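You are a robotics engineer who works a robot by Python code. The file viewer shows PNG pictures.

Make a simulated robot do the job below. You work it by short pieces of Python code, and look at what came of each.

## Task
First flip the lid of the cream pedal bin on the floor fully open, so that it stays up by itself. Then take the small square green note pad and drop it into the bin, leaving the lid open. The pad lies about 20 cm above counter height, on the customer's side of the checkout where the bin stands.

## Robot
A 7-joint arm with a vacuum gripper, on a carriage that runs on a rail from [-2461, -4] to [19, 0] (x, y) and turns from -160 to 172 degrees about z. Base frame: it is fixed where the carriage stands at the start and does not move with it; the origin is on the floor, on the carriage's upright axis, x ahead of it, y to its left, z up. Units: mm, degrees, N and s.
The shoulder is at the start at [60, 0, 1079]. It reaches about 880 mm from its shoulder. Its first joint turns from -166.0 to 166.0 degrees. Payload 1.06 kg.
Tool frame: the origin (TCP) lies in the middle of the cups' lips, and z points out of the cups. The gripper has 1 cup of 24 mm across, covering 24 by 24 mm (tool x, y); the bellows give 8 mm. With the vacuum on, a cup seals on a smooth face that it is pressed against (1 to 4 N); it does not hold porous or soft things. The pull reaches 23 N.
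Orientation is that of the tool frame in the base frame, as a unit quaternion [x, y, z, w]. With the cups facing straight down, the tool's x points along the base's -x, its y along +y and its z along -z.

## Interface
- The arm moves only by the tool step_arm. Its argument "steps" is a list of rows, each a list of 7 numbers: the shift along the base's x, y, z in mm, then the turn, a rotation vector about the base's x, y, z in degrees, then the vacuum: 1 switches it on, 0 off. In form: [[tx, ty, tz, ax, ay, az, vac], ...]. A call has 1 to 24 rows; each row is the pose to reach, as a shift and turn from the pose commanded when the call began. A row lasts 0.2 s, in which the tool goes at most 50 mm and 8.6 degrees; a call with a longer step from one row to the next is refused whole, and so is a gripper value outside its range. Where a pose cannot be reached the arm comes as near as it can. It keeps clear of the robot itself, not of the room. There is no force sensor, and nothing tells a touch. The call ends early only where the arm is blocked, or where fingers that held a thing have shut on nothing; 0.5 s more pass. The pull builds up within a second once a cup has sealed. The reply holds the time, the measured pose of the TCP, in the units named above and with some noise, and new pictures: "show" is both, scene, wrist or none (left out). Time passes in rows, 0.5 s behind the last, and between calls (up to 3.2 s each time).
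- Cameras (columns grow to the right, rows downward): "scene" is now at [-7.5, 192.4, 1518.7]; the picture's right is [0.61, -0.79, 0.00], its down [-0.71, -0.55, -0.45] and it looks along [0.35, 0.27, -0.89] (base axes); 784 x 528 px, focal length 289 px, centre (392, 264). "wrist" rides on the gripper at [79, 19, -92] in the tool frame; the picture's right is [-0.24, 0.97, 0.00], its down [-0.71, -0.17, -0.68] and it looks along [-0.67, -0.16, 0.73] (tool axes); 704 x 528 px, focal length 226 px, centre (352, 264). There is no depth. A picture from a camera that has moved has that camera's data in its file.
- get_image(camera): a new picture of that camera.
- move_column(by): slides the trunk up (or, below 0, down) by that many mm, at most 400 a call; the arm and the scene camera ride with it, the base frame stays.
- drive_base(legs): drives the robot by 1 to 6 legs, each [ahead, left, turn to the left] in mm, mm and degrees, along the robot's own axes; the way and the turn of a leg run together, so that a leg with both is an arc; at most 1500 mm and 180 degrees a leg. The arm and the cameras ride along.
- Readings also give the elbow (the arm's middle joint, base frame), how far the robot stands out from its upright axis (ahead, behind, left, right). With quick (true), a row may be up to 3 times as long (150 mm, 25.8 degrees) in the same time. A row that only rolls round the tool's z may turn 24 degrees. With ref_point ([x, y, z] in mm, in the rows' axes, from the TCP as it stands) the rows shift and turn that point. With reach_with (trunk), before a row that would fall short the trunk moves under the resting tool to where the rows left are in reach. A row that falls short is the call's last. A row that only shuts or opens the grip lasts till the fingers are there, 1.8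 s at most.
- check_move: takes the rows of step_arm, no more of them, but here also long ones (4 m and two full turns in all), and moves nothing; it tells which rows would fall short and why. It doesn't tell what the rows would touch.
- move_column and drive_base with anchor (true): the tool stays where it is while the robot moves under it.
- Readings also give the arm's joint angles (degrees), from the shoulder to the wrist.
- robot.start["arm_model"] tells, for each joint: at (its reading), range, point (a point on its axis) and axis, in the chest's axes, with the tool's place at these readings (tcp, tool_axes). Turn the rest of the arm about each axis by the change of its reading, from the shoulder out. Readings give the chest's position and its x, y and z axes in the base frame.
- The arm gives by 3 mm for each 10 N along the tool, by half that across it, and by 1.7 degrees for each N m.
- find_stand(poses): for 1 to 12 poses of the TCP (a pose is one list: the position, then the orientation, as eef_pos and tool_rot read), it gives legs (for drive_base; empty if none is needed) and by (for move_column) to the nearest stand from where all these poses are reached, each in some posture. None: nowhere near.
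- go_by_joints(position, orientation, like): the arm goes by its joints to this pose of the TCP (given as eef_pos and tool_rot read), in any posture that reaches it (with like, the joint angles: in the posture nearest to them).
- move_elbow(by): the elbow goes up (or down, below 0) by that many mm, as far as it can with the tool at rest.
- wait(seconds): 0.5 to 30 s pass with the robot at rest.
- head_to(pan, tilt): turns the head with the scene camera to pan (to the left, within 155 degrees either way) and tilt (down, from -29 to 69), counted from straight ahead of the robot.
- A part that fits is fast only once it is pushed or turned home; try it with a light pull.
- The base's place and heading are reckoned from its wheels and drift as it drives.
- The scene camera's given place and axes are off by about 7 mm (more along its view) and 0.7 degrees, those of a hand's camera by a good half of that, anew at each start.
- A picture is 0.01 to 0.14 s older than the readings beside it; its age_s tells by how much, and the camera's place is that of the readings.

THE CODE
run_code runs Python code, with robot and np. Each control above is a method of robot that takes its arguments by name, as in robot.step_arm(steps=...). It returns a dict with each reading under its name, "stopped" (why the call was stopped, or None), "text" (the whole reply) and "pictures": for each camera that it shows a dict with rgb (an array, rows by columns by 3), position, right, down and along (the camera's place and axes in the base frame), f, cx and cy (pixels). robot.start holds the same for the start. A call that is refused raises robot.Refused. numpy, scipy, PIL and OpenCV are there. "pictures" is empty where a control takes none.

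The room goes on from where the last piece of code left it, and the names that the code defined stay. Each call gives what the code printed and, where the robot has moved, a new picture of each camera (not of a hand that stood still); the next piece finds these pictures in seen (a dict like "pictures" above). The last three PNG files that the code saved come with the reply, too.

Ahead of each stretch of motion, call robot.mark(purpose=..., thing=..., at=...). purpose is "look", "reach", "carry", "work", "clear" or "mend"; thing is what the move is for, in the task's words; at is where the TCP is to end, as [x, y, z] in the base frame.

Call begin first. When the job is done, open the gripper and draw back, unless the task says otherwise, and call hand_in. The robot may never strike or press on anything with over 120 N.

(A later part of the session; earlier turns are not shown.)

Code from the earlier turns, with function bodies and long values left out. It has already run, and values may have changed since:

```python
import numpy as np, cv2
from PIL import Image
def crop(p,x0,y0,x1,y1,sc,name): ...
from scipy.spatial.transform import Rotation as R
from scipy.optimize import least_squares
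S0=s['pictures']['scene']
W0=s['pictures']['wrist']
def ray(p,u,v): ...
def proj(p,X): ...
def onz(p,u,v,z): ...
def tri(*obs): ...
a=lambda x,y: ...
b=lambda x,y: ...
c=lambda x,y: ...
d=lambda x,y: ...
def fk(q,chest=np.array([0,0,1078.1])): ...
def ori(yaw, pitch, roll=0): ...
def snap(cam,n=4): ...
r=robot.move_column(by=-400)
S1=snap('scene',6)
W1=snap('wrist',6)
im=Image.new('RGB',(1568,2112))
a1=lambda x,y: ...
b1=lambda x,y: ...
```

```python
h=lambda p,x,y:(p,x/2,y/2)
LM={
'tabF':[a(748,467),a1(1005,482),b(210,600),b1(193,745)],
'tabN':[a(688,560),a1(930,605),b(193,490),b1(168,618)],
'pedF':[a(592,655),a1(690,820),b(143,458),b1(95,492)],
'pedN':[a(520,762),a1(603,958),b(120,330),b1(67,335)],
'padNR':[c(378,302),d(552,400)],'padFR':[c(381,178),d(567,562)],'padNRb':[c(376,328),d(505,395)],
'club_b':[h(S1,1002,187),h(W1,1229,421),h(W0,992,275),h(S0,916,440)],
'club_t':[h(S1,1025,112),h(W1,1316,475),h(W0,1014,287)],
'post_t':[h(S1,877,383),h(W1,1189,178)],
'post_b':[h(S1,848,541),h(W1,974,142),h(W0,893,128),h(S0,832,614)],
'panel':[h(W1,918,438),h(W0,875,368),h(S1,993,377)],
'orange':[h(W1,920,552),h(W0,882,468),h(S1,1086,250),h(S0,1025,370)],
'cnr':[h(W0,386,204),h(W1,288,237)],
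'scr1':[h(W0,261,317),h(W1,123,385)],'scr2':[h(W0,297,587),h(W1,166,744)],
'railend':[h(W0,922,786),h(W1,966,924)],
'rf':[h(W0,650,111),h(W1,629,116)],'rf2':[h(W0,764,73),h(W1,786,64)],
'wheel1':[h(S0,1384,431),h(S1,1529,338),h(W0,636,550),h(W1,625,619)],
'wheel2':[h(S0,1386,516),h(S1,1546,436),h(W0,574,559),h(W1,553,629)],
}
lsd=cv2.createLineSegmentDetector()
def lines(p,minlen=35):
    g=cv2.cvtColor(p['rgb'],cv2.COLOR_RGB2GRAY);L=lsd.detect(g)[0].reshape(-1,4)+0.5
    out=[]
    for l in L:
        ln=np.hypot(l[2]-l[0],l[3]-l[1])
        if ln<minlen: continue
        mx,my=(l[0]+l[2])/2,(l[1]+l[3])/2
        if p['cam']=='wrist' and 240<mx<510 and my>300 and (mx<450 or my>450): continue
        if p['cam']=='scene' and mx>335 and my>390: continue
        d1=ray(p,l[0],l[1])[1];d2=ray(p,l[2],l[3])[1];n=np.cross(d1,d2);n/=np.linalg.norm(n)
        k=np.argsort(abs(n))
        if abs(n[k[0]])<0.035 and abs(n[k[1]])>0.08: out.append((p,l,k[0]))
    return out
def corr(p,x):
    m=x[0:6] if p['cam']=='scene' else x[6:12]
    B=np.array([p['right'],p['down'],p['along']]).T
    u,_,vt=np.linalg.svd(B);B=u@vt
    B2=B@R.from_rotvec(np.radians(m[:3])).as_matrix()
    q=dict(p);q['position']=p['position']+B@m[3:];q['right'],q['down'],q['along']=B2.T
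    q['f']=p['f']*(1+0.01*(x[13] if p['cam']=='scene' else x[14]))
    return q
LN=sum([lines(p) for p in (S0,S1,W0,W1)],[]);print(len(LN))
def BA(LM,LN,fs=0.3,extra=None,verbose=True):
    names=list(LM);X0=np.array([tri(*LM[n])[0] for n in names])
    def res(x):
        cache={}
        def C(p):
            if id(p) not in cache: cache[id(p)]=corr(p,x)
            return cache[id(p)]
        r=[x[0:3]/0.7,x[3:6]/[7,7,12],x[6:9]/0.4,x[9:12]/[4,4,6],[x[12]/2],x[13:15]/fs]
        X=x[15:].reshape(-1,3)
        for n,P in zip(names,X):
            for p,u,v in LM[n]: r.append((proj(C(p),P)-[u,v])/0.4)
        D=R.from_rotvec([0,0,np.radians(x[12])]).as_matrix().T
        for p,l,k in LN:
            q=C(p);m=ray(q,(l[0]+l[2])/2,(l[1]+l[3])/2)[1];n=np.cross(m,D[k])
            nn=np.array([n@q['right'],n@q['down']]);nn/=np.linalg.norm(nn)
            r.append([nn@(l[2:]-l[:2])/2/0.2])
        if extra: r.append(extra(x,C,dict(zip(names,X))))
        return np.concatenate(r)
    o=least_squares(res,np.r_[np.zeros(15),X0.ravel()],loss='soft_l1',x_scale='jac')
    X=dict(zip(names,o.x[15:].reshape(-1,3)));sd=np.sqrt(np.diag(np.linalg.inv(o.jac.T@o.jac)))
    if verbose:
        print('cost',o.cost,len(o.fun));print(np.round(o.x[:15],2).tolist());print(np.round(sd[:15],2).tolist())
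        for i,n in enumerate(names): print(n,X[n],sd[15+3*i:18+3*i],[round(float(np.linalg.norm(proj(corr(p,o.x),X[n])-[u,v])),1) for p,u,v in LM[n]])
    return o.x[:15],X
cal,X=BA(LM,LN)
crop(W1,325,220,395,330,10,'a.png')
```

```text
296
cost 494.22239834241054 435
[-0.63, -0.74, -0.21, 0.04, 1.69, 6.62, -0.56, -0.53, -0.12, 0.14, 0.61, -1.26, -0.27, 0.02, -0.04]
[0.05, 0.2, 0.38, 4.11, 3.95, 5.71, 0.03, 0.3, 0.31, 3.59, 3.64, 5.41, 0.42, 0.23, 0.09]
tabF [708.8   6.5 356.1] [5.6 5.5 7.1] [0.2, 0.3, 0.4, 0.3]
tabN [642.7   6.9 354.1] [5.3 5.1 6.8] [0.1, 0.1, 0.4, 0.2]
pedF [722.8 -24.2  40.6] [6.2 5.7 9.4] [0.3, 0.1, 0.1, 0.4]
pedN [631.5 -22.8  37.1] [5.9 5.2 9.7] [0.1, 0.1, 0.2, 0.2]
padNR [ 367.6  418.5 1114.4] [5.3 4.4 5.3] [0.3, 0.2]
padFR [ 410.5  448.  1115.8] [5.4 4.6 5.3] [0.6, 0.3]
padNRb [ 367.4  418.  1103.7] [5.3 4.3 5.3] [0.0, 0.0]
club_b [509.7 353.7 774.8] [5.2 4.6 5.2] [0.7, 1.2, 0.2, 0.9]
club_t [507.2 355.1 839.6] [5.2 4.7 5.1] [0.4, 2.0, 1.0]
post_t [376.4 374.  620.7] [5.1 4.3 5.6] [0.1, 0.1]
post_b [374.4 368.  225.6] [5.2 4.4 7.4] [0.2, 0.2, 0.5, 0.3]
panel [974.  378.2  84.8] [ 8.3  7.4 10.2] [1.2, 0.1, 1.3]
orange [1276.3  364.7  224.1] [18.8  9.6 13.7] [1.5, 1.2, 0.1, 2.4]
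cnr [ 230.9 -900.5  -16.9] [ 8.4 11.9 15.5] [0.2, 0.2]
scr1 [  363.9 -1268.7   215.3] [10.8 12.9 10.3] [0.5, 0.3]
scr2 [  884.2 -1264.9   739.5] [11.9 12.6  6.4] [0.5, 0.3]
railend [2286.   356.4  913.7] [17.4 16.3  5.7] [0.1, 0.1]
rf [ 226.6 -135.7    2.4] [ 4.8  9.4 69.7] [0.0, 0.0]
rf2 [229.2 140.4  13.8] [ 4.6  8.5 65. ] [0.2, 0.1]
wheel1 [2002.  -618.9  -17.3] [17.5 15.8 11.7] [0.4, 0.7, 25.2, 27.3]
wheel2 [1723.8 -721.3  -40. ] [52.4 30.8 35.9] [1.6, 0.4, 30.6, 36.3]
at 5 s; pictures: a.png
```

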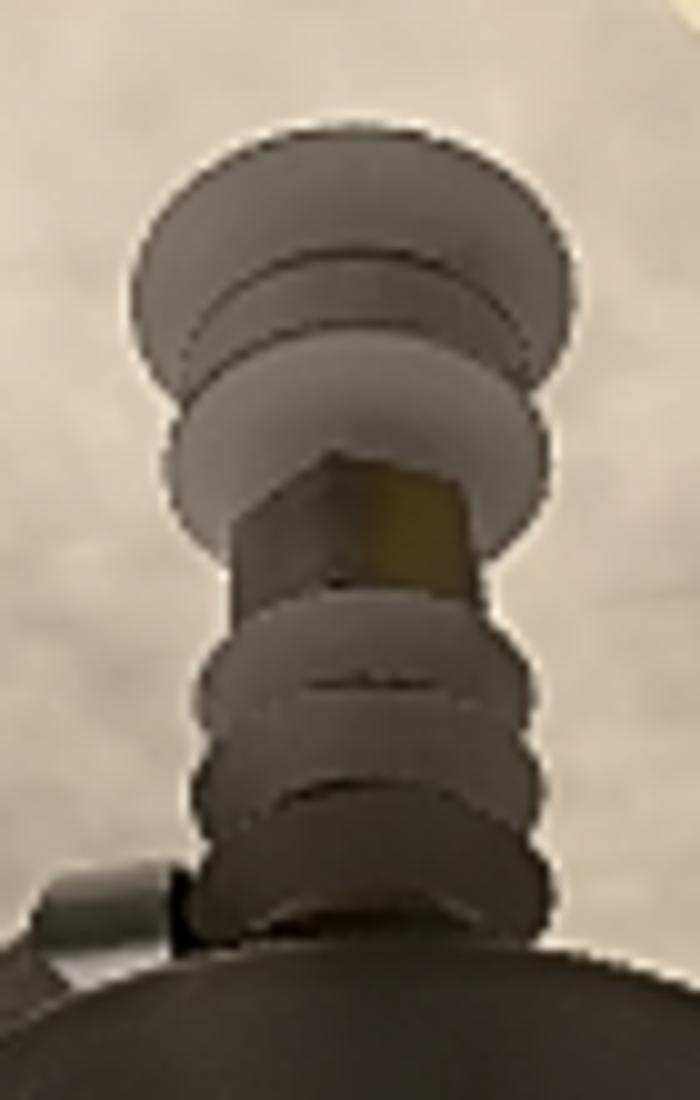

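```python
LM['wheel']=[LM['wheel2'][0],LM['wheel2'][1],LM['wheel1'][2],LM['wheel1'][3]]
for k in ('wheel1','wheel2','orange','club_t'): LM.pop(k)
WT={'cam':'wrist','position':np.array([79.,19.05,-92.]),'right':np.array([-0.2345,0.9721,0.]),'down':np.array([-0.7092,-0.1711,-0.6839]),'along':np.array([-0.6649,-0.1604,0.7295]),'f':225.6,'cx':352.,'cy':264.}
lip=[(325+x/10,220+y/10) for x,y in [(355,123),(130,300),(578,290),(200,177),(510,175),(160,382),(552,372)]]
def extra(x,C,X):
    q=C(WT);r=[(np.linalg.norm(onz(q,u,v,-0.3)[:2])-12)/0.35 for u,v in lip]
    for (u1,u2,v) in [(297,435.5,430),(289.5,449,499)]:
        ds=[]
        for u in (u1,u2):
            o,dd=ray(q,u,v);n=np.cross(dd,[0,0,1]);ds.append(n@o/np.linalg.norm(n))
        r.append((ds[0]+ds[1])/0.6)
    return np.array(r)
cal,X=BA(LM,LN,extra=extra)
q=corr(WT,cal);print([np.round(np.linalg.norm(onz(q,u,v,0)[:2]),1) for u,v in lip],proj(q,[0,0,0]))
rim=[a1(*q) for q in [(279,330),(305,430),(360,508),(450,578),(560,622),(670,637),(760,628)]]+[b1(*q) for q in [(232,560),(270,485),(340,410),(440,347),(560,323),(660,337)]]+[a(*q) for q in [(243,370),(290,480),(380,550),(500,580),(570,575)]]+[b(*q) for q in [(250,410),(320,315),(420,265),(510,260)]]
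foot=[a1(*q) for q in [(100,590),(68,690),(110,810),(220,910),(350,945),(460,922)]]+[b1(*q) for q in [(160,300),(220,175),(310,108),(400,86),(500,110)]]
def fitcirc(obs,x0,cal,z=None):
    f=lambda x:[np.linalg.norm(onz(corr(p,cal),u,v,x[2] if z is None else z)[:2]-x[:2])-x[3] for p,u,v in obs]
    o=least_squares(f,x0);return o.x,o.fun
print(fitcirc(rim,[680,160,350,125],cal));print(fitcirc(foot,[680,160,0,125],cal));print(fitcirc(foot,[680,160,0,125],cal,0))
```

```text
cost 104.34297172304723 422
[-0.64, -0.7, -0.17, 3.32, 1.74, 9.79, -0.56, -0.58, -0.07, -3.29, 2.54, 0.59, -0.32, -0.1, -0.07]
[0.05, 0.19, 0.36, 2.14, 2.51, 3.26, 0.02, 0.28, 0.29, 0.58, 0.23, 1.41, 0.4, 0.24, 0.09]
tabF [712.7   2.7 352.3] [3.4 3.2 4.8] [0.1, 0.1, 0.2, 0.1]
tabN [646.2   3.4 350.7] [3.3 2.9 5.2] [0.1, 0.1, 0.3, 0.4]
pedF [725.9 -28.   37.4] [4.4 3.5 8. ] [0.2, 0.0, 0.1, 0.4]
pedN [634.5 -26.5  33.9] [3.7 2.9 8. ] [0.1, 0.1, 0.1, 0.2]
padNR [ 370.2  415.9 1113. ] [3.2 2.5 2.4] [0.5, 0.2]
padFR [ 413.3  445.5 1114.4] [3.5 2.8 2.4] [0.3, 0.2]
padNRb [ 370.   415.4 1102.3] [3.2 2.5 2.4] [0.2, 0.1]
club_b [512.5 351.  772.9] [3.  2.4 2.1] [0.6, 0.7, 0.2, 0.9]
post_t [379.1 371.4 618.9] [3.  2.4 2.9] [0.1, 0.1]
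post_b [376.9 364.9 224.2] [3.1 2.4 5.8] [0.2, 0.2, 0.5, 0.2]
panel [977.7 374.6  81.4] [7.1 5.5 9. ] [1.4, 0.1, 1.1]
cnr [ 231.2 -904.5  -16.9] [ 6.5 11.3 14.7] [0.2, 0.1]
scr1 [  363.8 -1273.1   215.1] [ 9.1 12.3  9.1] [0.5, 0.3]
scr2 [  884.3 -1269.7   739.5] [10.4 11.6  4.2] [0.5, 0.3]
railend [2288.1  350.1  913.8] [16.9 14.3  3.3] [0.2, 0.1]
rf [ 228.  -139.3    3.9] [ 1.9  8.6 69.3] [0.0, 0.0]
rf2 [230.8 136.8  11.6] [ 1.9  7.8 65. ] [0.2, 0.1]
wheel [1694.5 -708.   -19.5] [12.1 11.4  8.5] [0.4, 0.2, 0.2, 0.5]
[np.float64(12.0), np.float64(12.1), np.float64(12.1), np.float64(11.8), np.float64(11.7), np.float64(12.2), np.float64(12.1)] [360.4 250.4]
(array([682.5, 147.8, 338.3, 124.3]), array([-1.4, -0.1,  0.6,  0.4, -0.5, -0.4,  0.9,  0.3, -0.7, -1.6, -0.2,
       -0.6,  0.3,  0.2,  2.1,  0.8, -0.2,  1.7, -0.5, -0.3, -1.3,  0.5]))
(array([683.5, 145.7,   3.5, 126.6]), array([ 0.1,  1.1, -1. , -0.1,  0.5,  0.5, -1.2,  0.6,  0.4,  0.1, -0.9]))
(array([684.9, 145.7,  33.2, 126.7]), array([ 0.1,  0.8, -1.5, -0.5,  0.3,  0.7, -1.3,  0.6,  0.6,  0.5, -0.3]))
at 5 s; pictures: none, as the robot has not moved
```

```python
from scipy.spatial.transform import Slerp
from scipy.interpolate import CubicSpline
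cmd={'p':np.array([316.1,-12.6,990.8]),'R':R.from_quat([0,1,0,0])}
def rows_of(poses,vac):
    return [list(map(float,np.r_[p-cmd['p'],np.degrees((o*cmd['R'].inv()).as_rotvec()),vac])) for p,o in poses]
def ease(n,ramp=3):
    v=np.array([min(1,(i+0.6)/ramp,(n-i-0.4)/ramp) for i in range(n)]);return np.cumsum(v)/v.sum()
def bez(ctrl,R0,R1,n,ramp=3,rs=(0,1)):
    ctrl=np.array(ctrl,float);t=np.linspace(0,1,400);P=np.repeat(ctrl[None],400,0)
    while P.shape[1]>1: P=P[:,:-1]*(1-t)[:,None,None]+P[:,1:]*t[:,None,None]
    P=P[:,0];L=np.r_[0,np.cumsum(np.linalg.norm(np.diff(P,axis=0),axis=1))];L/=L[-1]
    sl=Slerp([0,1],R.concatenate([R0,R1]))
    return [(np.array([np.interp(e,L,P[:,k]) for k in range(3)]),sl(float(np.clip((e-rs[0])/(rs[1]-rs[0]),0,1)))) for e in ease(n,ramp)]
def go(poses,vac,**kw):
    r=robot.step_arm(steps=rows_of(poses,vac),**kw);print(r['text'])
    cmd['p'],cmd['R']=poses[-1];print('cmd',cmd['p'],np.round(cmd['R'].as_quat(),3).tolist(),'stopped',r['stopped']);return r
Rf=ori(60,15,0);print(Rf.apply([79,19,-92]))
P1=np.array([600,-75,440.])
A=bez([cmd['p'],[520,-70,700],P1],cmd['R'],Rf,17)
B=[(np.array(p,float),Rf) for p in [(655,-30,322),(680,13,322),(680,50,460),(680,150,565),(680,275,600),(680,340,595)]]
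print(robot.check_move(steps=rows_of(A+B,0))['text'])
for z in (335,345,355):
    print(z,[onz(corr(p,cal),u,v,z) for p,u,v in [a1(370,125),a1(252,295),a(315,187),a(235,305),b(652,375),b(652,503)]])
```

```text
[-114.9  -43.2    1.6]
every row is in reach
335 [array([734.7, 272.9, 335. ]), array([628.5, 269.4, 335. ]), array([728.4, 271.5, 335. ]), array([636.2, 268.3, 335. ]), array([650.8, 278. , 335. ]), array([725.8, 277.7, 335. ])]
345 [array([725.1, 271.9, 345. ]), array([620.4, 268.3, 345. ]), array([722.2, 270.8, 345. ]), array([630.7, 267.6, 345. ]), array([647.2, 275.6, 345. ]), array([721.5, 275.3, 345. ])]
355 [array([715.6, 270.8, 355. ]), array([612.2, 267.3, 355. ]), array([716. , 270.2, 355. ]), array([625.3, 267. , 355. ]), array([643.7, 273.2, 355. ]), array([717.3, 272.9, 355. ])]
at 5 s; pictures: scene, wrist
```

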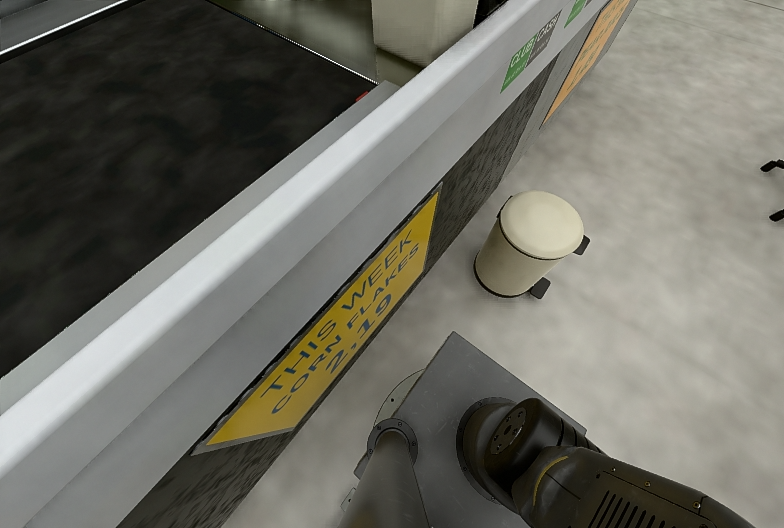

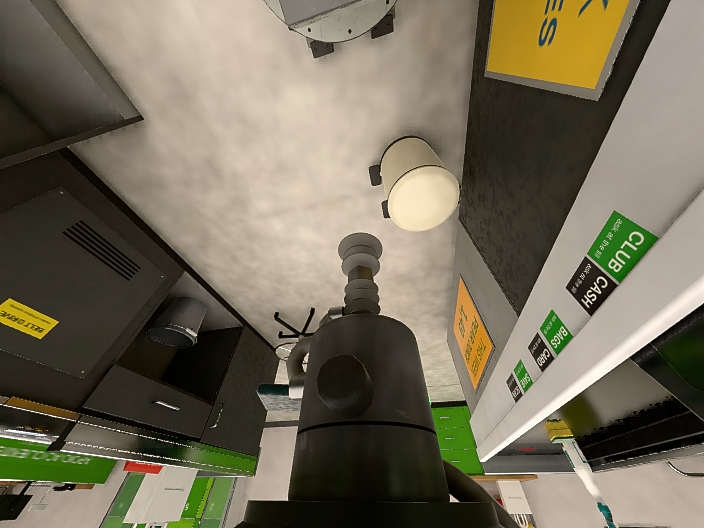

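```python
P1=np.array([620,-65,430.])
A=bez([cmd['p'],[530,-65,700],P1],cmd['R'],Rf,17)
robot.mark(purpose='reach',thing='lid of the cream pedal bin',at=[680,13,322])
r=go(A,0)
S2=snap('scene',4);W2=snap('wrist',6)
Image.fromarray(W2['rgb']).resize((1408,1056),Image.BICUBIC).save('a.png')
print(proj(corr(W2,cal),X['tabF']),proj(corr(W2,cal),X['tabN']),proj(corr(S2,cal),r['eef_pos']))
```

```text
clock: 9.1
eef_pos: [619.9, -64.9, 429.4]
tool_rot: [0.0, 0.792, 0.529, 0.304]
joint angles: [25.8, 68.1, -0.7, 83.7, 86.6, 75.7, -90.7]
elbow: [347.5, -137.6, 770.6]
joints allow a turn about the tool's z of: [260.0, -80.0]
trunk travel left (down, up): [-86.0, 504.0]
robot x, y, heading: [-0.5, 1.2, -0.0]
stands out: [633.0, 2671.0, 244.0, 291.0]
chest position: [-0.4, -0.6, 678.6]
chest axes: [[1.0, 0.0, 0.0], [0.0, 1.0, 0.0], [0.0, 0.0, 1.0]]
head pan, tilt: [37.7, 63.4]
cmd [620. -65. 430.] [0.0, 0.793, 0.527, 0.304] stopped None
[301.9 197.4] [291.4 145.3] [620.3 263. ]
at 9 s; pictures: scene, wrist, a.png
```

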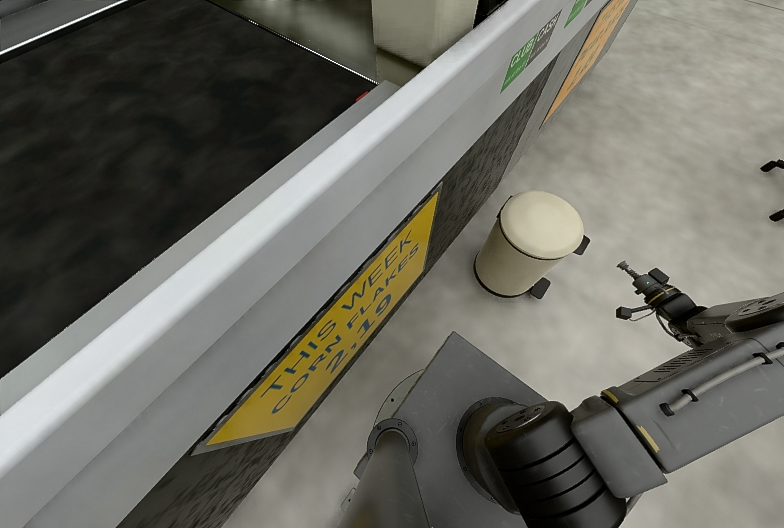

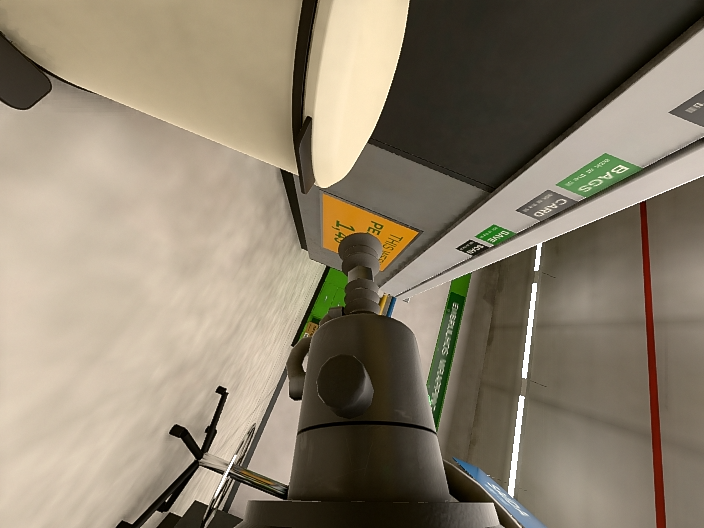

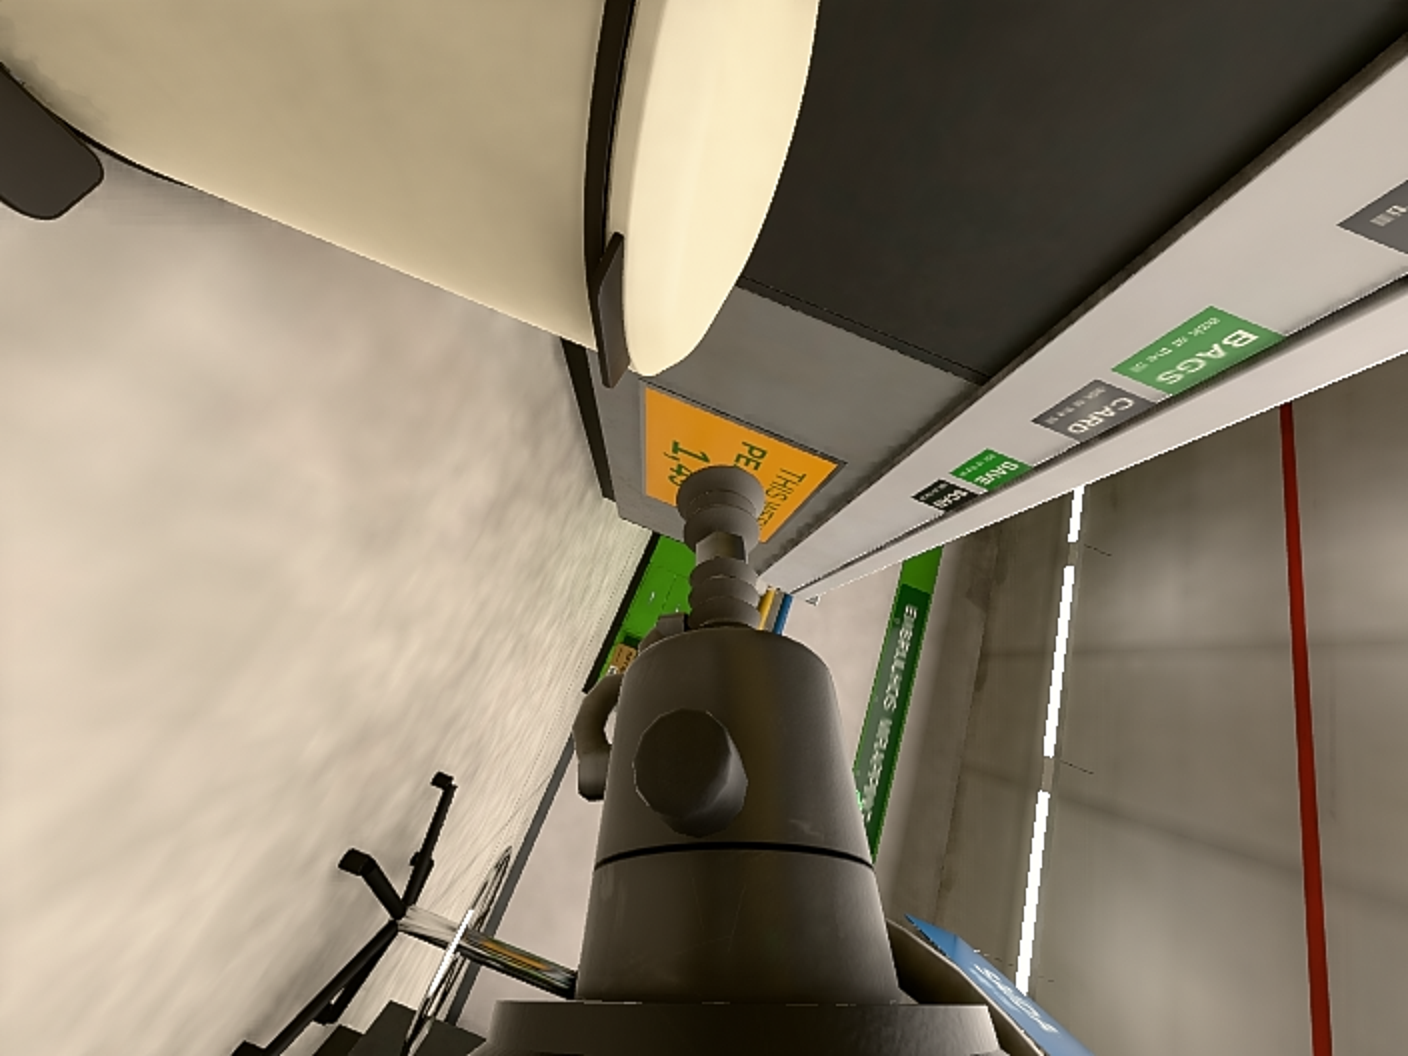

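```python
crop(W2,270,100,350,210,10,'a.png')
crop(S2,600,245,710,345,10,'b.png')
crop(W2,0,20,110,130,8,'c.png')
```

```text
at 9 s; pictures: a.png, b.png, c.png
```

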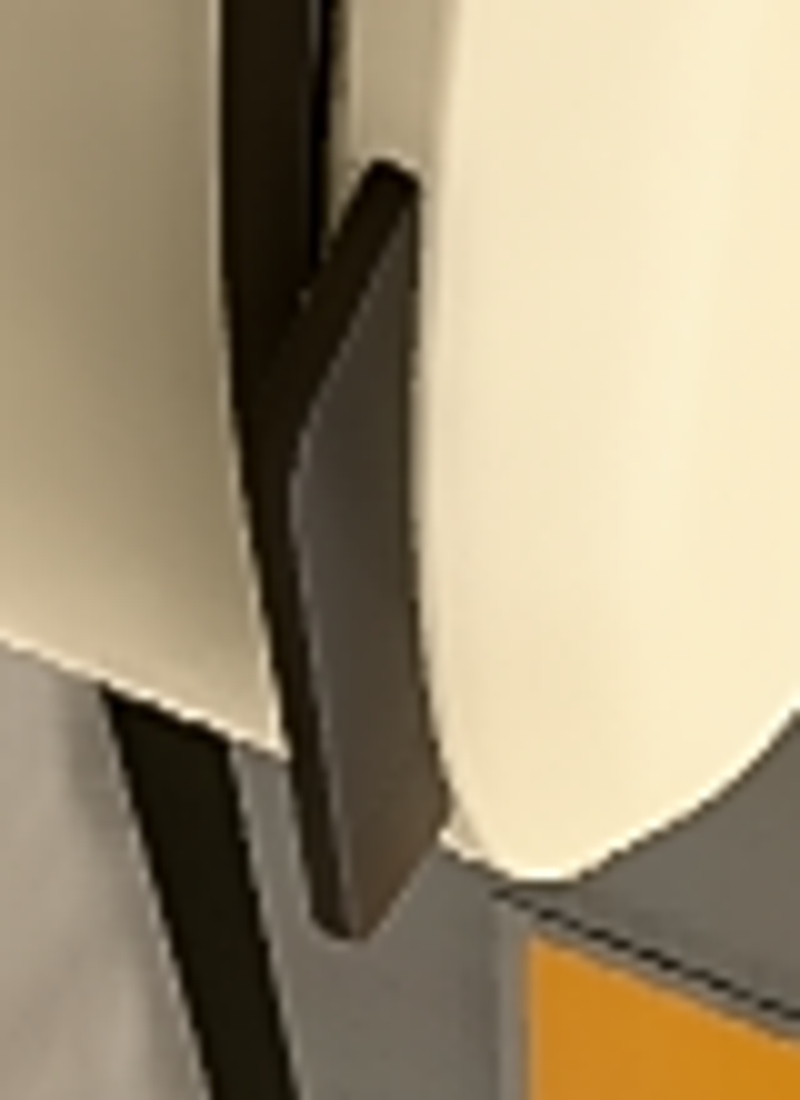

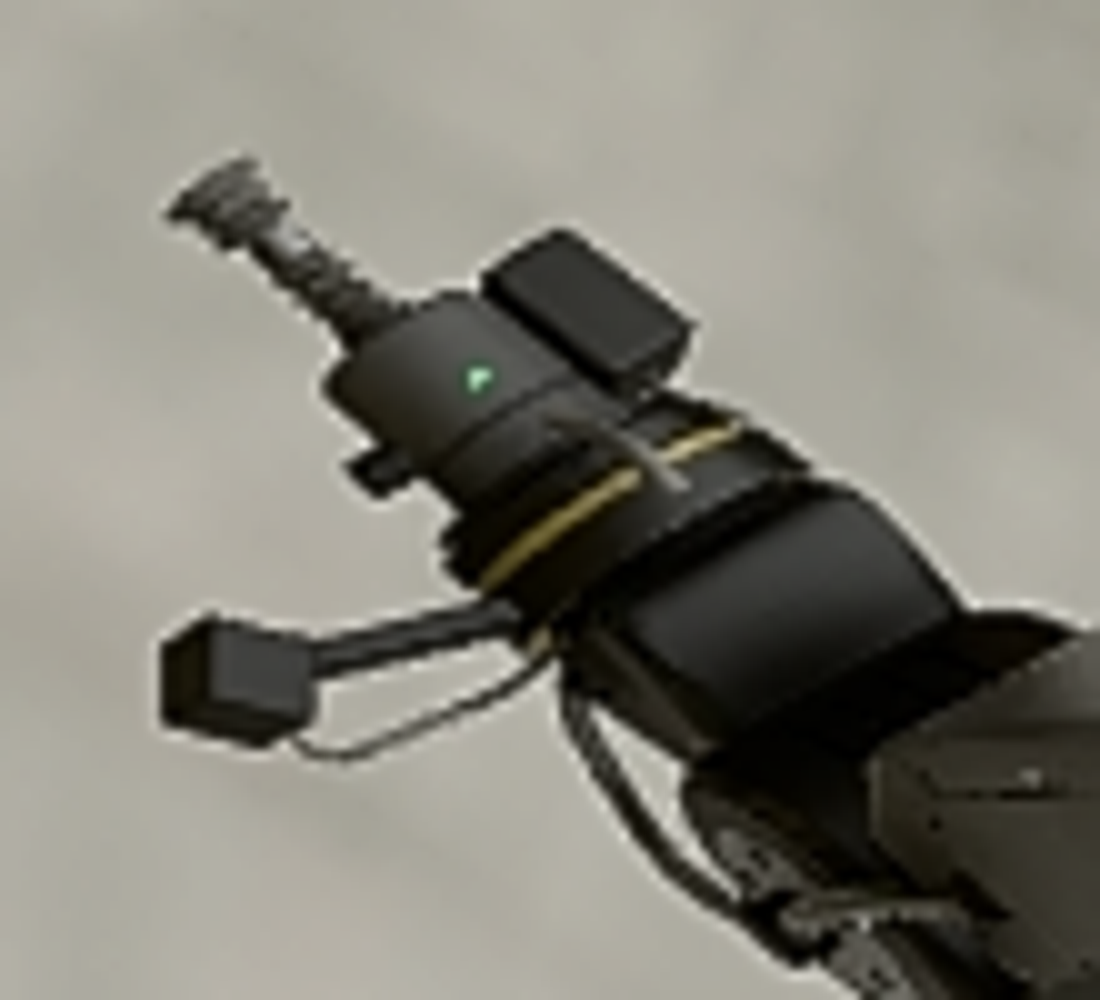

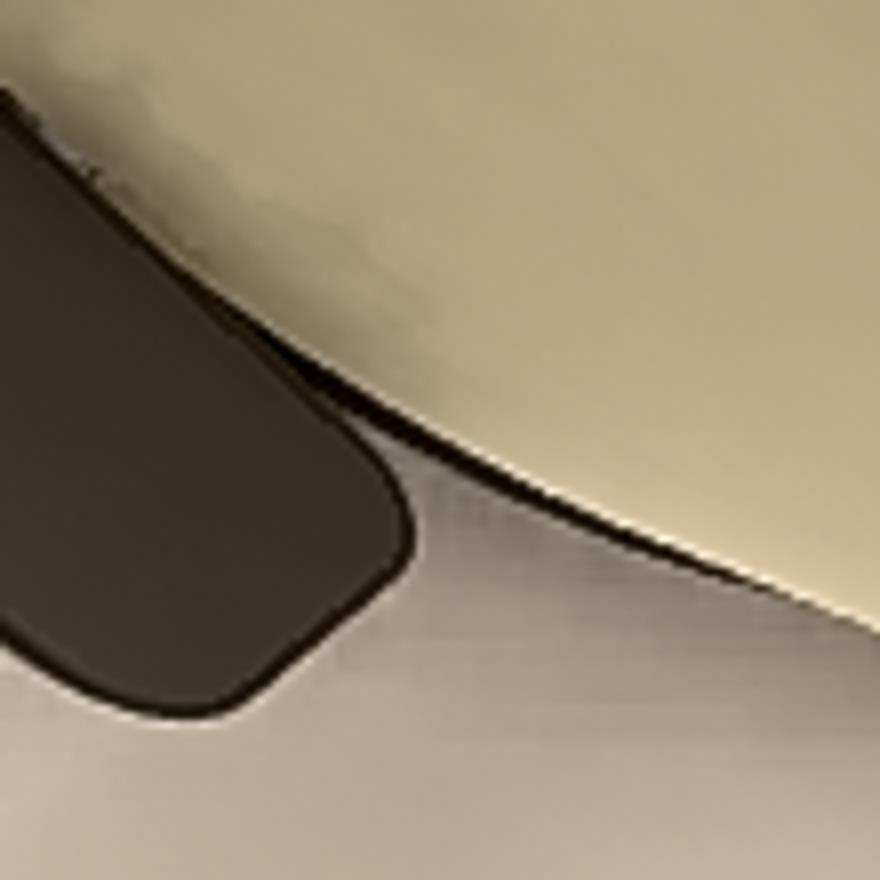

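```python
b2=lambda x,y:(W2,270+x/10,100+y/10)
LM['tabF'].append(b2(337,962));LM['tabN'].append(b2(263,452))
LM['bags']=[h(W2,1212,305),h(W1,1105,619),h(W0,966,435),h(S1,1130,55)]
LM['card']=[h(W2,1031,421),h(W1,1054,696)]
LM['or1']=[h(W2,646,388),h(W1,920,552),h(W0,882,468)]
LM['or2']=[h(W2,836,464),h(W1,987,692)]
LM['wheel'].append(h(W2,443,779))
TC=[(S2,620.5,263.3,np.array([620,-65,429.6]))]
def extra2(x,C,X): return np.r_[extra(x,C,X),np.concatenate([(proj(C(p),P)-[u,v])/0.4 for p,u,v,P in TC])]
LN2=LN+lines(W2)
cal,X=BA(LM,LN2,extra=extra2)
print(fitcirc(rim,[680,160,350,125],cal));print(fitcirc(foot,[680,160,0,125],cal))
rim2=[h(W2,630,0),h(W2,614,100),b2(322,50),b2(315,230)]
print(fitcirc(rim+rim2,[680,160,350,125],cal))
q=corr(W2,cal)
for u,v in [(270,163.7),(298,175),(150,115)]:
    o,dd=ray(q,u,v);n=np.cross(dd,[0,0,1]);n/=np.linalg.norm(n);print('wall r',n@(o-[682,147,0]),n)
print('tab root',onz(q,*b2(400,168)[1:],X['tabN'][2]))
```

```text
cost 360.88984061947804 492
[-0.67, -0.84, -0.48, 1.86, 2.16, 6.71, -0.57, -0.31, -0.27, -3.96, 3.13, -4.32, 0.01, -0.1, -0.04]
[0.05, 0.06, 0.04, 2.08, 1.18, 2.93, 0.02, 0.05, 0.04, 0.21, 0.37, 2.08, 0.04, 0.24, 0.09]
tabF [713.7   5.7 352. ] [1.3 0.8 0.9] [0.2, 0.0, 0.3, 0.2, 0.2]
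tabN [646.1   6.3 351.8] [1.1 1.  1. ] [0.1, 0.2, 0.6, 0.4, 0.1]
pedF [724.5 -24.2  40.2] [4.3 1.6 7.5] [0.2, 0.1, 0.1, 0.3]
pedN [632.9 -23.2  37.1] [3.5 1.5 7.5] [0.1, 0.1, 0.1, 0.2]
padNR [ 365.2  417.2 1117.2] [1.4 2.2 2. ] [0.6, 0.3]
padFR [ 408.1  447.1 1118.5] [1.5 2.3 2. ] [0.1, 0.1]
padNRb [ 364.9  416.7 1106.4] [1.4 2.2 2.1] [0.3, 0.2]
club_b [508.3 353.8 776.2] [1.6 1.6 1.7] [0.4, 0.6, 0.3, 0.9]
post_t [374.4 372.9 622.9] [1.4 2.  2.4] [0.1, 0.1]
post_b [372.4 366.3 229.1] [1.7 2.1 5.1] [0.1, 0.2, 0.5, 0.2]
panel [974.4 380.4  84.2] [6.4 2.7 8.5] [1.4, 0.1, 1.3]
cnr [ 234.2 -901.5  -11.5] [ 1.9 11.2 14.9] [0.2, 0.2]
scr1 [  368.6 -1269.2   219.3] [ 2.6 12.3  9.4] [0.6, 0.3]
scr2 [  888.6 -1264.8   742.6] [ 6.  11.5  4.4] [0.6, 0.3]
railend [2283.8  362.1  918.7] [16.8  3.9  3.5] [0.2, 0.1]
rf [ 226.7 -137.    17.7] [ 1.7  8.3 68.4] [0.1, 0.1]
rf2 [227.8 138.8   7.6] [ 1.7  7.5 64. ] [0.2, 0.1]
wheel [1378.9 -493.5  233.1] [16.6  8.8 10.9] [15.1, 11.3, 11.4, 7.9, 37.1]
bags [778.2 355.2 777.2] [1.2 1.8 1.7] [1.0, 0.7, 0.7, 1.4]
card [979.1 353.  774.8] [1.6 1.6 1.8] [0.5, 0.4]
or1 [1281.3  369.4  213.8] [4.6 3.1 2.5] [0.6, 0.2, 1.1]
or2 [1292.8  377.1  622. ] [3.3 2.1 1.6] [0.1, 0.1]
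(array([679.9, 151.4, 341.5, 124.5]), array([-1.3, -0. ,  0.6,  0.4, -0.6, -0.6,  0.6,  0.6, -0.4, -1.3, -0. ,
       -0.5,  0.3, -0. ,  2. ,  0.6, -0.3,  1.5, -0.6, -0.3, -1.3,  0.5]))
(array([680.4, 149.3,   7.4, 126.5]), array([ 0. ,  1.1, -1. , -0.1,  0.4,  0.4, -1.1,  0.7,  0.4,  0.1, -0.9]))
(array([677.9, 151.4, 344.4, 124. ]), array([-0.9,  0.5,  1.2,  1. , -0.1, -0.2,  0.8,  1. , -0.1, -1.2, -0.2,
       -0.9, -0.2,  0. ,  1.9,  0.5, -0.5,  1.4, -0.6, -0.8, -2. , -0.2,
        0.6,  0.1, -0.8, -0.4]))
wall r 117.64337660385564 [ 0.6 -0.8  0. ]
wall r 117.54452789582248 [ 0.6 -0.8  0. ]
wall r 117.7615895711696 [ 0.6 -0.8  0. ]
tab root [641.5  32.5 351.8]
at 9 s; pictures: none, as the robot has not moved
```

```python
LM['wheel'].pop()
cal,X=BA(LM,LN2,extra=extra2,verbose=False);print(np.round(cal,2).tolist(),X['tabF'],X['tabN'],X['padNR'],X['padFR'])
print(fitcirc(rim+rim2,[680,160,350,125],cal)[0],fitcirc(foot,[680,160,0,125],cal)[0])
tab=(X['tabF']+X['tabN'])/2
assert np.linalg.norm(tab-[680,6,352])<4
P2=np.array([tab[0]+2,tab[1]+10.5,tab[2]-24])
A=bez([cmd['p'],[642,-62,345],[650,-45,P2[2]-4],P2],Rf,Rf,8,ramp=3.5)
for p,o in A: print(p)
robot.mark(purpose='reach',thing='lid of the cream pedal bin',at=list(map(float,P2)))
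r=go(A,0)
S3=snap('scene',4);W3=snap('wrist',6)
crop(W3,290,150,450,330,6,'a.png')
```

```text
[-0.69, -0.83, -0.45, 4.39, 2.13, 10.69, -0.57, -0.35, -0.28, -3.8, 2.66, -0.73, -0.03, -0.25, -0.03] [712.8   4.8 353.3] [645.8   5.  353.5] [ 366.9  415.3 1115.1] [ 409.7  445.  1116.5]
[677.5 149.9 345.9 123.7] [681.3 147.6   6.7 126.2]
[621.5 -64.8 424.2]
[625.6 -63.8 408.7]
[632.6 -60.8 383.9]
[643.9 -50.6 352.5]
[659.1 -26.8 332.9]
[671.2  -4.2 329. ]
[678.5  10.1 329.1]
[681.3  15.4 329.4]
clock: 11.1
eef_pos: [681.0, 17.9, 329.1]
tool_rot: [0.001, 0.792, 0.529, 0.304]
joint angles: [18.7, 87.6, 4.9, 61.1, 89.4, 67.2, -87.5]
elbow: [377.3, -104.0, 655.9]
joints allow a turn about the tool's z of: [260.0, -80.0]
trunk travel left (down, up): [-86.0, 504.0]
robot x, y, heading: [-0.5, 1.2, -0.0]
stands out: [693.0, 2671.0, 244.0, 219.0]
chest position: [-0.4, -0.6, 678.6]
chest axes: [[1.0, 0.0, 0.0], [0.0, 1.0, 0.0], [0.0, 0.0, 1.0]]
head pan, tilt: [37.7, 63.4]
cmd [681.3  15.4 329.4] [0.0, 0.793, 0.527, 0.304] stopped None
at 11 s; pictures: scene, wrist, a.png
```

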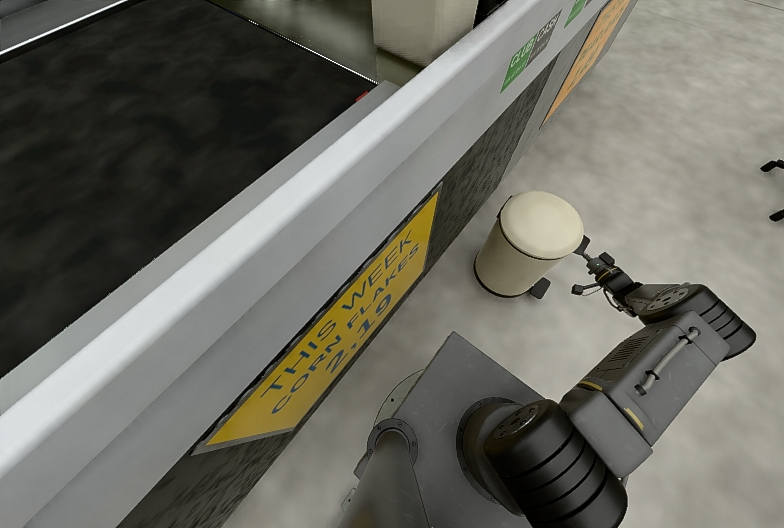

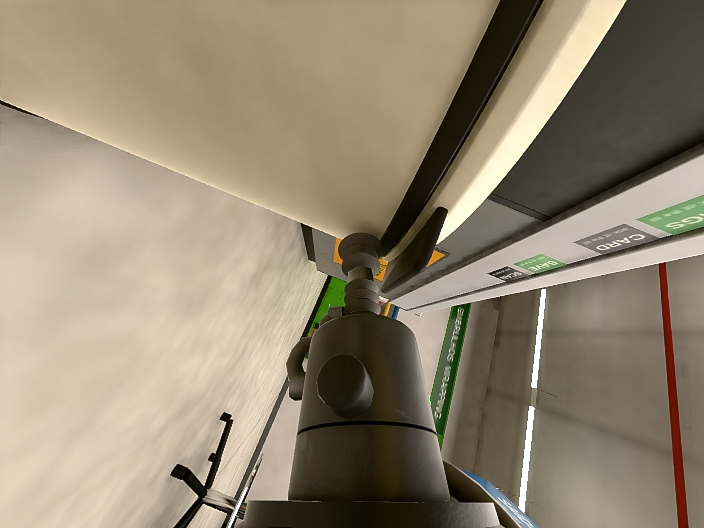

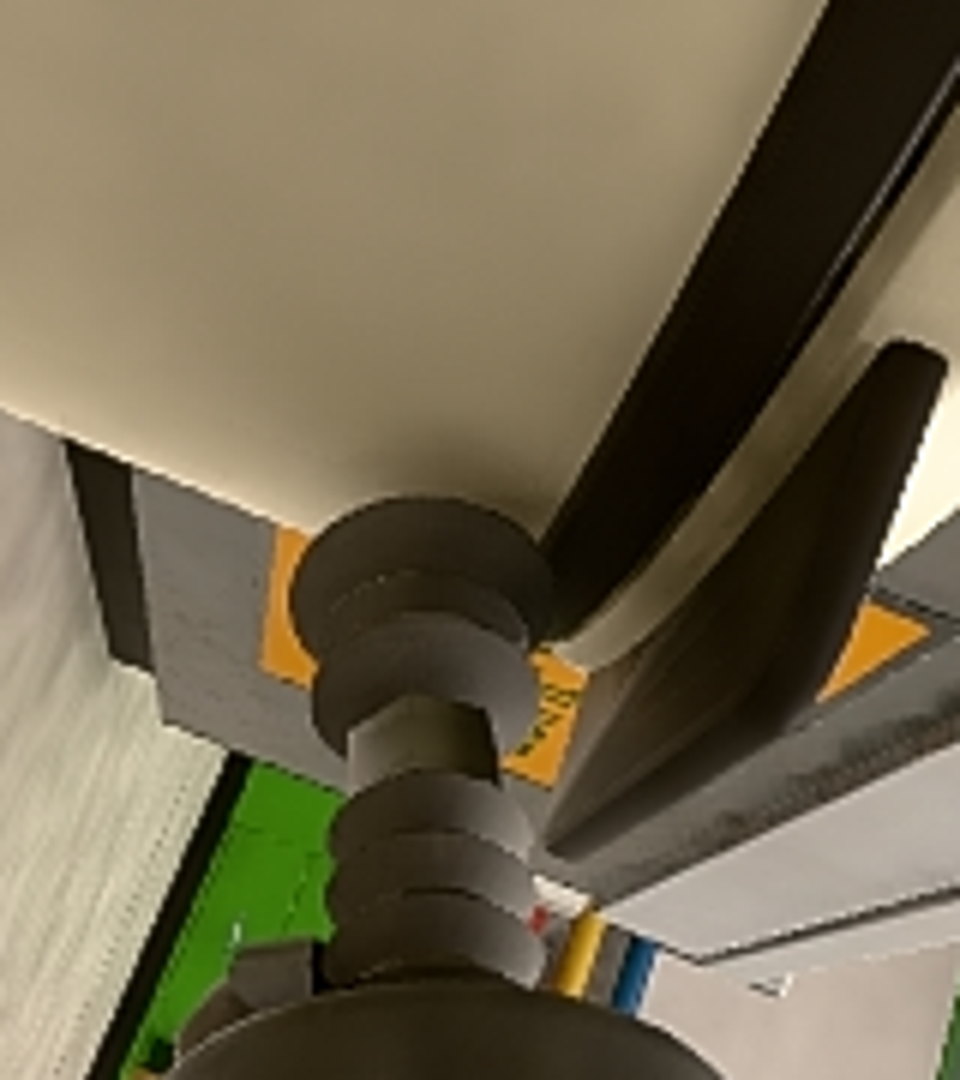

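```python
def tcp_of(W):
    B=np.array([W['right'],W['down'],W['along']]).T;Bt=np.array([WT['right'],WT['down'],WT['along']]).T
    Rm=R.from_matrix(B@Bt.T);return W['position']-Rm.apply(WT['position']),Rm
for W in (W1,W2,W3): print(tcp_of(W)[0])
q=corr(W3,cal)
print((proj(q,X['tabN'])-[290,150])*6,(proj(q,X['tabF'])-[290,150])*6)
print('root',tri((corr(W2,cal),*b2(397,172)[1:]),(q,290+917/6,150+350/6)))
print('bin moved?',np.abs(S3['rgb'][185:300,470:560].astype(int)-S1['rgb'][185:300,470:560]).max())
for z in (335,345):
    print(z,[onz(corr(p,cal),u,v,z) for p,u,v in [a1(370,125),a1(252,295),a(315,187),a(235,305),b(652,375),b(652,503)]])
H=np.array([681.,273.,346.]);t=Rf.apply([0,0,1])
def arc(th,rho=255.0):
    th=np.radians(th);er=np.array([0,-np.cos(th),np.sin(th)]);n=np.array([0,np.sin(th),np.cos(th)])
    w=n-(n@t)*t;w*=12/np.linalg.norm(w)
    return H+rho*er+5*n-w
ths=-2.3+(93+2.3)*ease(22,5)
F=[(arc(th),Rf) for th in ths]
for th,(p,o) in zip(ths,F): print(round(th,1),p)
print(robot.check_move(steps=rows_of(F,0))['text'])
```

```text
[315.  -12.8 991.1]
[619.4 -65.6 428.1]
[681.   17.7 327.9]
[811.  733.7] [551.4 888.8]
root (array([643.5,  32.8, 352.2]), [array([ 0.2, -0.5]), array([-0.6,  0.7])])
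bin moved? 39
335 [array([733.8, 275.2, 335. ]), array([627.7, 271.1, 335. ]), array([727.5, 273.4, 335. ]), array([635.2, 269.7, 335. ]), array([649.5, 280.4, 335. ]), array([724.5, 280.5, 335. ])]
345 [array([724.3, 274.1, 345. ]), array([619.6, 270. , 345. ]), array([721.3, 272.7, 345. ]), array([629.8, 269. , 345. ]), array([645.9, 278. , 345. ]), array([720.3, 278.1, 345. ])]
-1.6 [679.3  15.4 332.1]
0.1 [679.5  15.3 340. ]
3.0 [679.7  15.8 352.8]
7.0 [680.1  17.5 370.5]
12.1 [680.5  21.4 392.8]
17.6 [681.   27.9 416.6]
23.2 [681.5  36.7 439.6]
28.7 [682.   47.7 461.7]
34.3 [682.5  60.8 482.6]
39.8 [683.1  75.7 502.2]
45.3 [683.6  92.5 520.3]
50.9 [684.2 111.  536.6]
56.4 [684.9 130.8 551.2]
62.0 [685.5 152.  563.8]
67.5 [686.3 174.2 574.5]
73.1 [687.1 197.4 583. ]
78.6 [688.  221.1 589.5]
83.7 [688.8 243.5 593.6]
87.7 [689.5 261.1 595.6]
90.6 [689.9 273.9 596.4]
92.3 [690.2 281.8 596.6]
93.0 [690.3 284.8 596.6]
every row is in reach
at 11 s; pictures: scene, wrist
```

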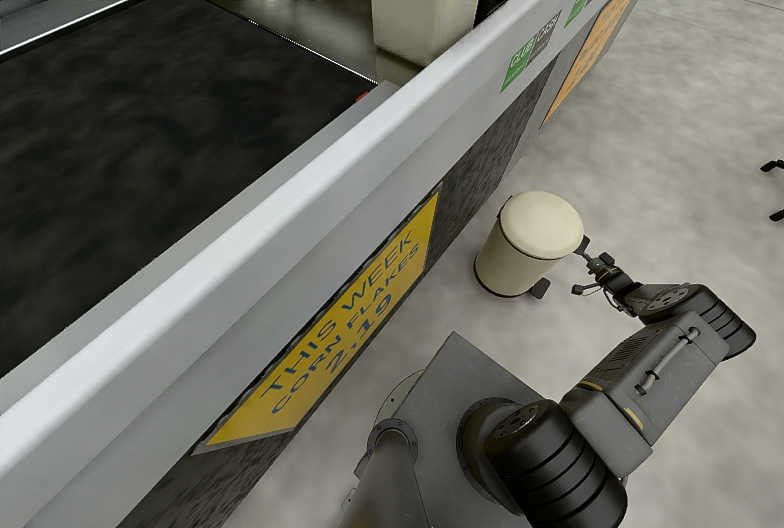

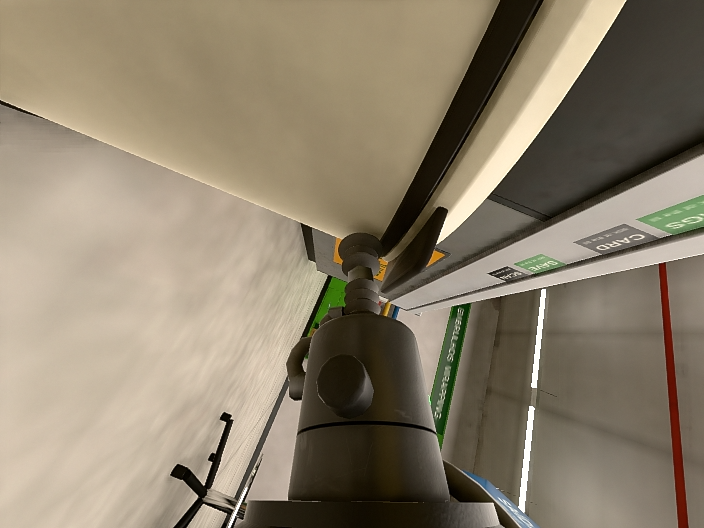

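```python
F=[(arc(th,256.0+min(1.5,max(0,th)/20))-[min(6,max(th,0)/15),0,0],Rf) for th in ths]
robot.mark(purpose='work',thing='lid of the cream pedal bin',at=list(map(float,F[-1][0])))
r=go(F,0,show='both')
Sa=r['pictures']['scene'];Wa=r['pictures']['wrist']
S4=snap('scene',4);W4=snap('wrist',6)
Image.fromarray(Wa['rgb']).save('b.png')
crop(S4,450,100,620,310,5,'a.png')
```

```text
clock: 16.0
eef_pos: [685.3, 284.2, 598.7]
tool_rot: [0.001, 0.792, 0.529, 0.304]
joint angles: [-1.3, 49.6, 16.2, 87.1, 105.5, 42.2, -81.3]
elbow: [335.3, 16.7, 866.3]
joints allow a turn about the tool's z of: [250.0, -90.0]
trunk travel left (down, up): [-86.0, 504.0]
robot x, y, heading: [-0.5, 1.2, -0.0]
stands out: [697.0, 2671.0, 293.0, 219.0]
chest position: [-0.2, 0.7, 677.7]
chest axes: [[1.0, 0.0, 0.0], [0.0, 1.0, 0.0], [0.0, 0.0, 1.0]]
head pan, tilt: [37.7, 63.4]
cmd [684.3 284.9 599.1] [0.0, 0.793, 0.527, 0.304] stopped None
at 16 s; pictures: scene, wrist, b.png, a.png
```

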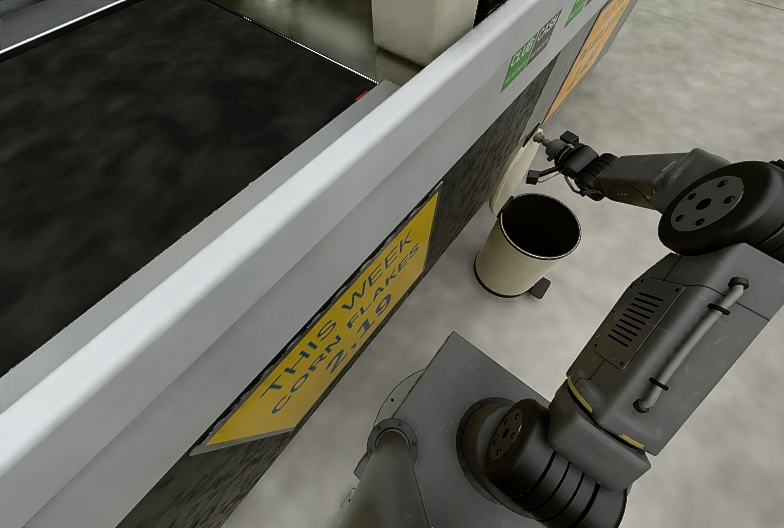

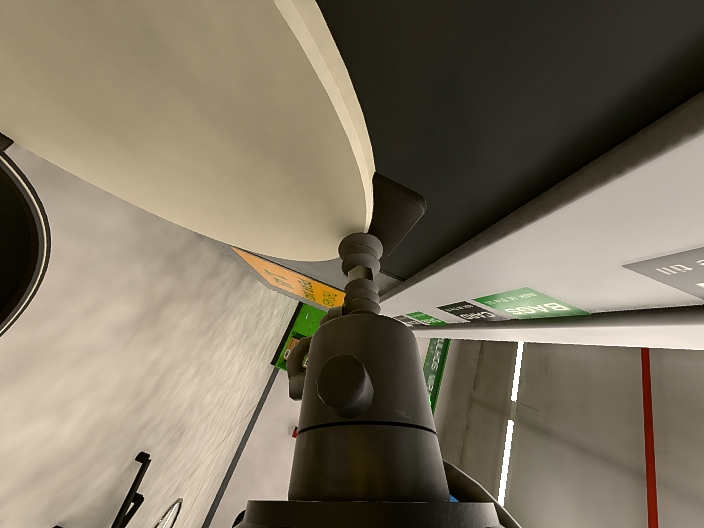

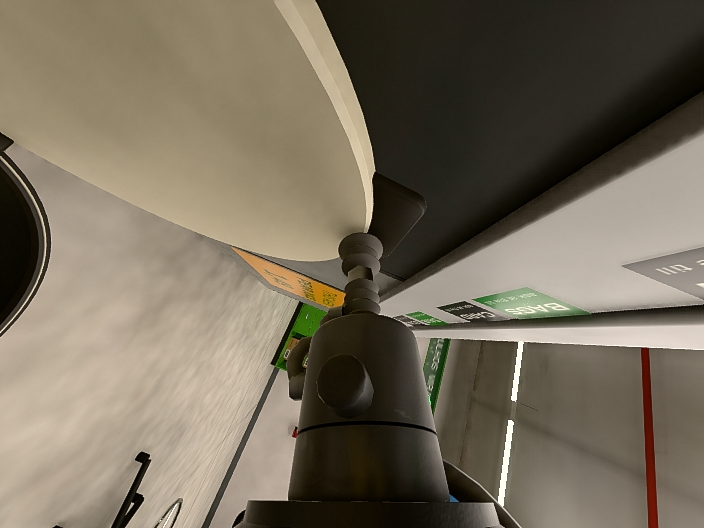

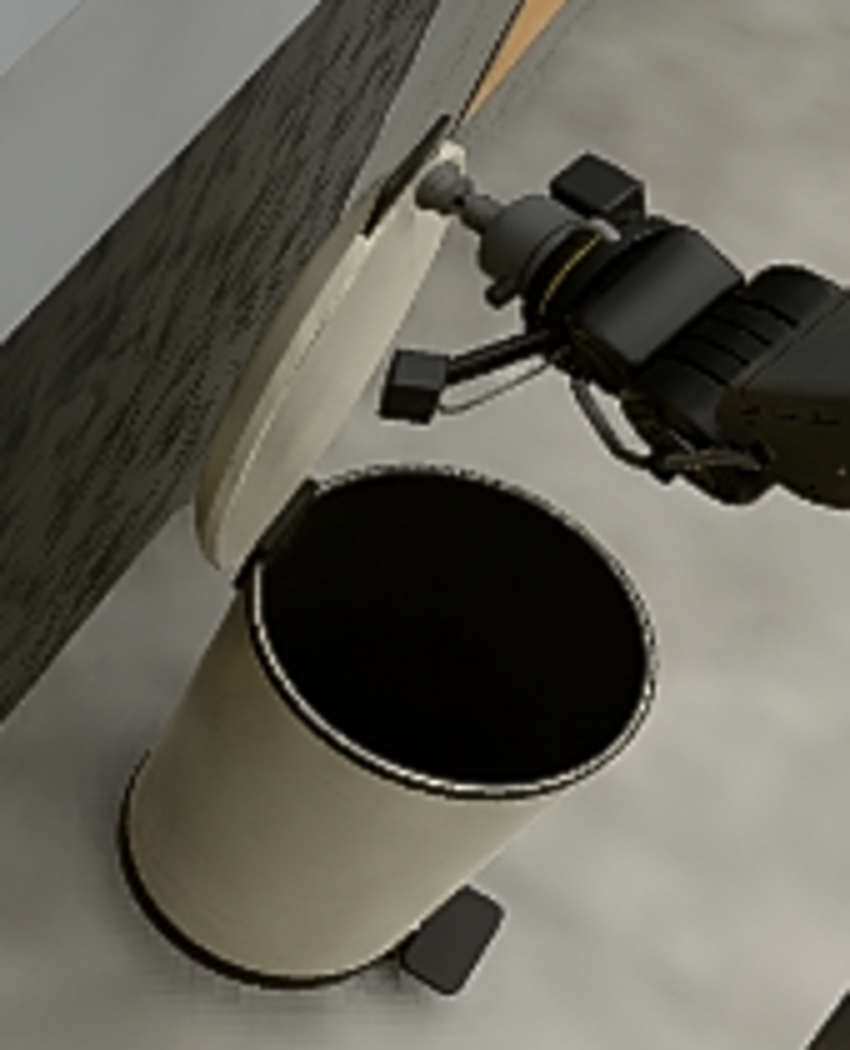

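```python
crop(W4,320,155,440,285,8,'a.png')
crop(S4,510,115,560,165,18,'b.png')
crop(W4,0,110,80,200,10,'c.png')
print(tcp_of(W4)[0])
print('tab near corner',tri((corr(S4,cal),450+372/5,100+203/5),(corr(W4,cal),429,203)))
q=corr(W4,cal)
def onx(p,u,v,x):
    o,dd=ray(p,u,v);return o+dd*(x-o[0])/dd[0]
print('corner',onx(q,429,203,645.8),'root',onx(q,375,175,644))
print('scene',onx(corr(S4,cal),450+372/5,100+203/5,645.8),onx(corr(S4,cal),450+447/5,100+115/5,712.8))
```

```text
[685.4 283.9 599.7]
tab near corner (array([638.4, 296.6, 614.2]), [array([ 2. , -0.6]), array([ -0.3, -12.2])])
corner [645.8 297.7 617.5] root [644.  298.8 593.4]
scene [645.8 301.4 604.8] [712.8 298.8 613.4]
at 16 s; pictures: a.png, b.png, c.png
```

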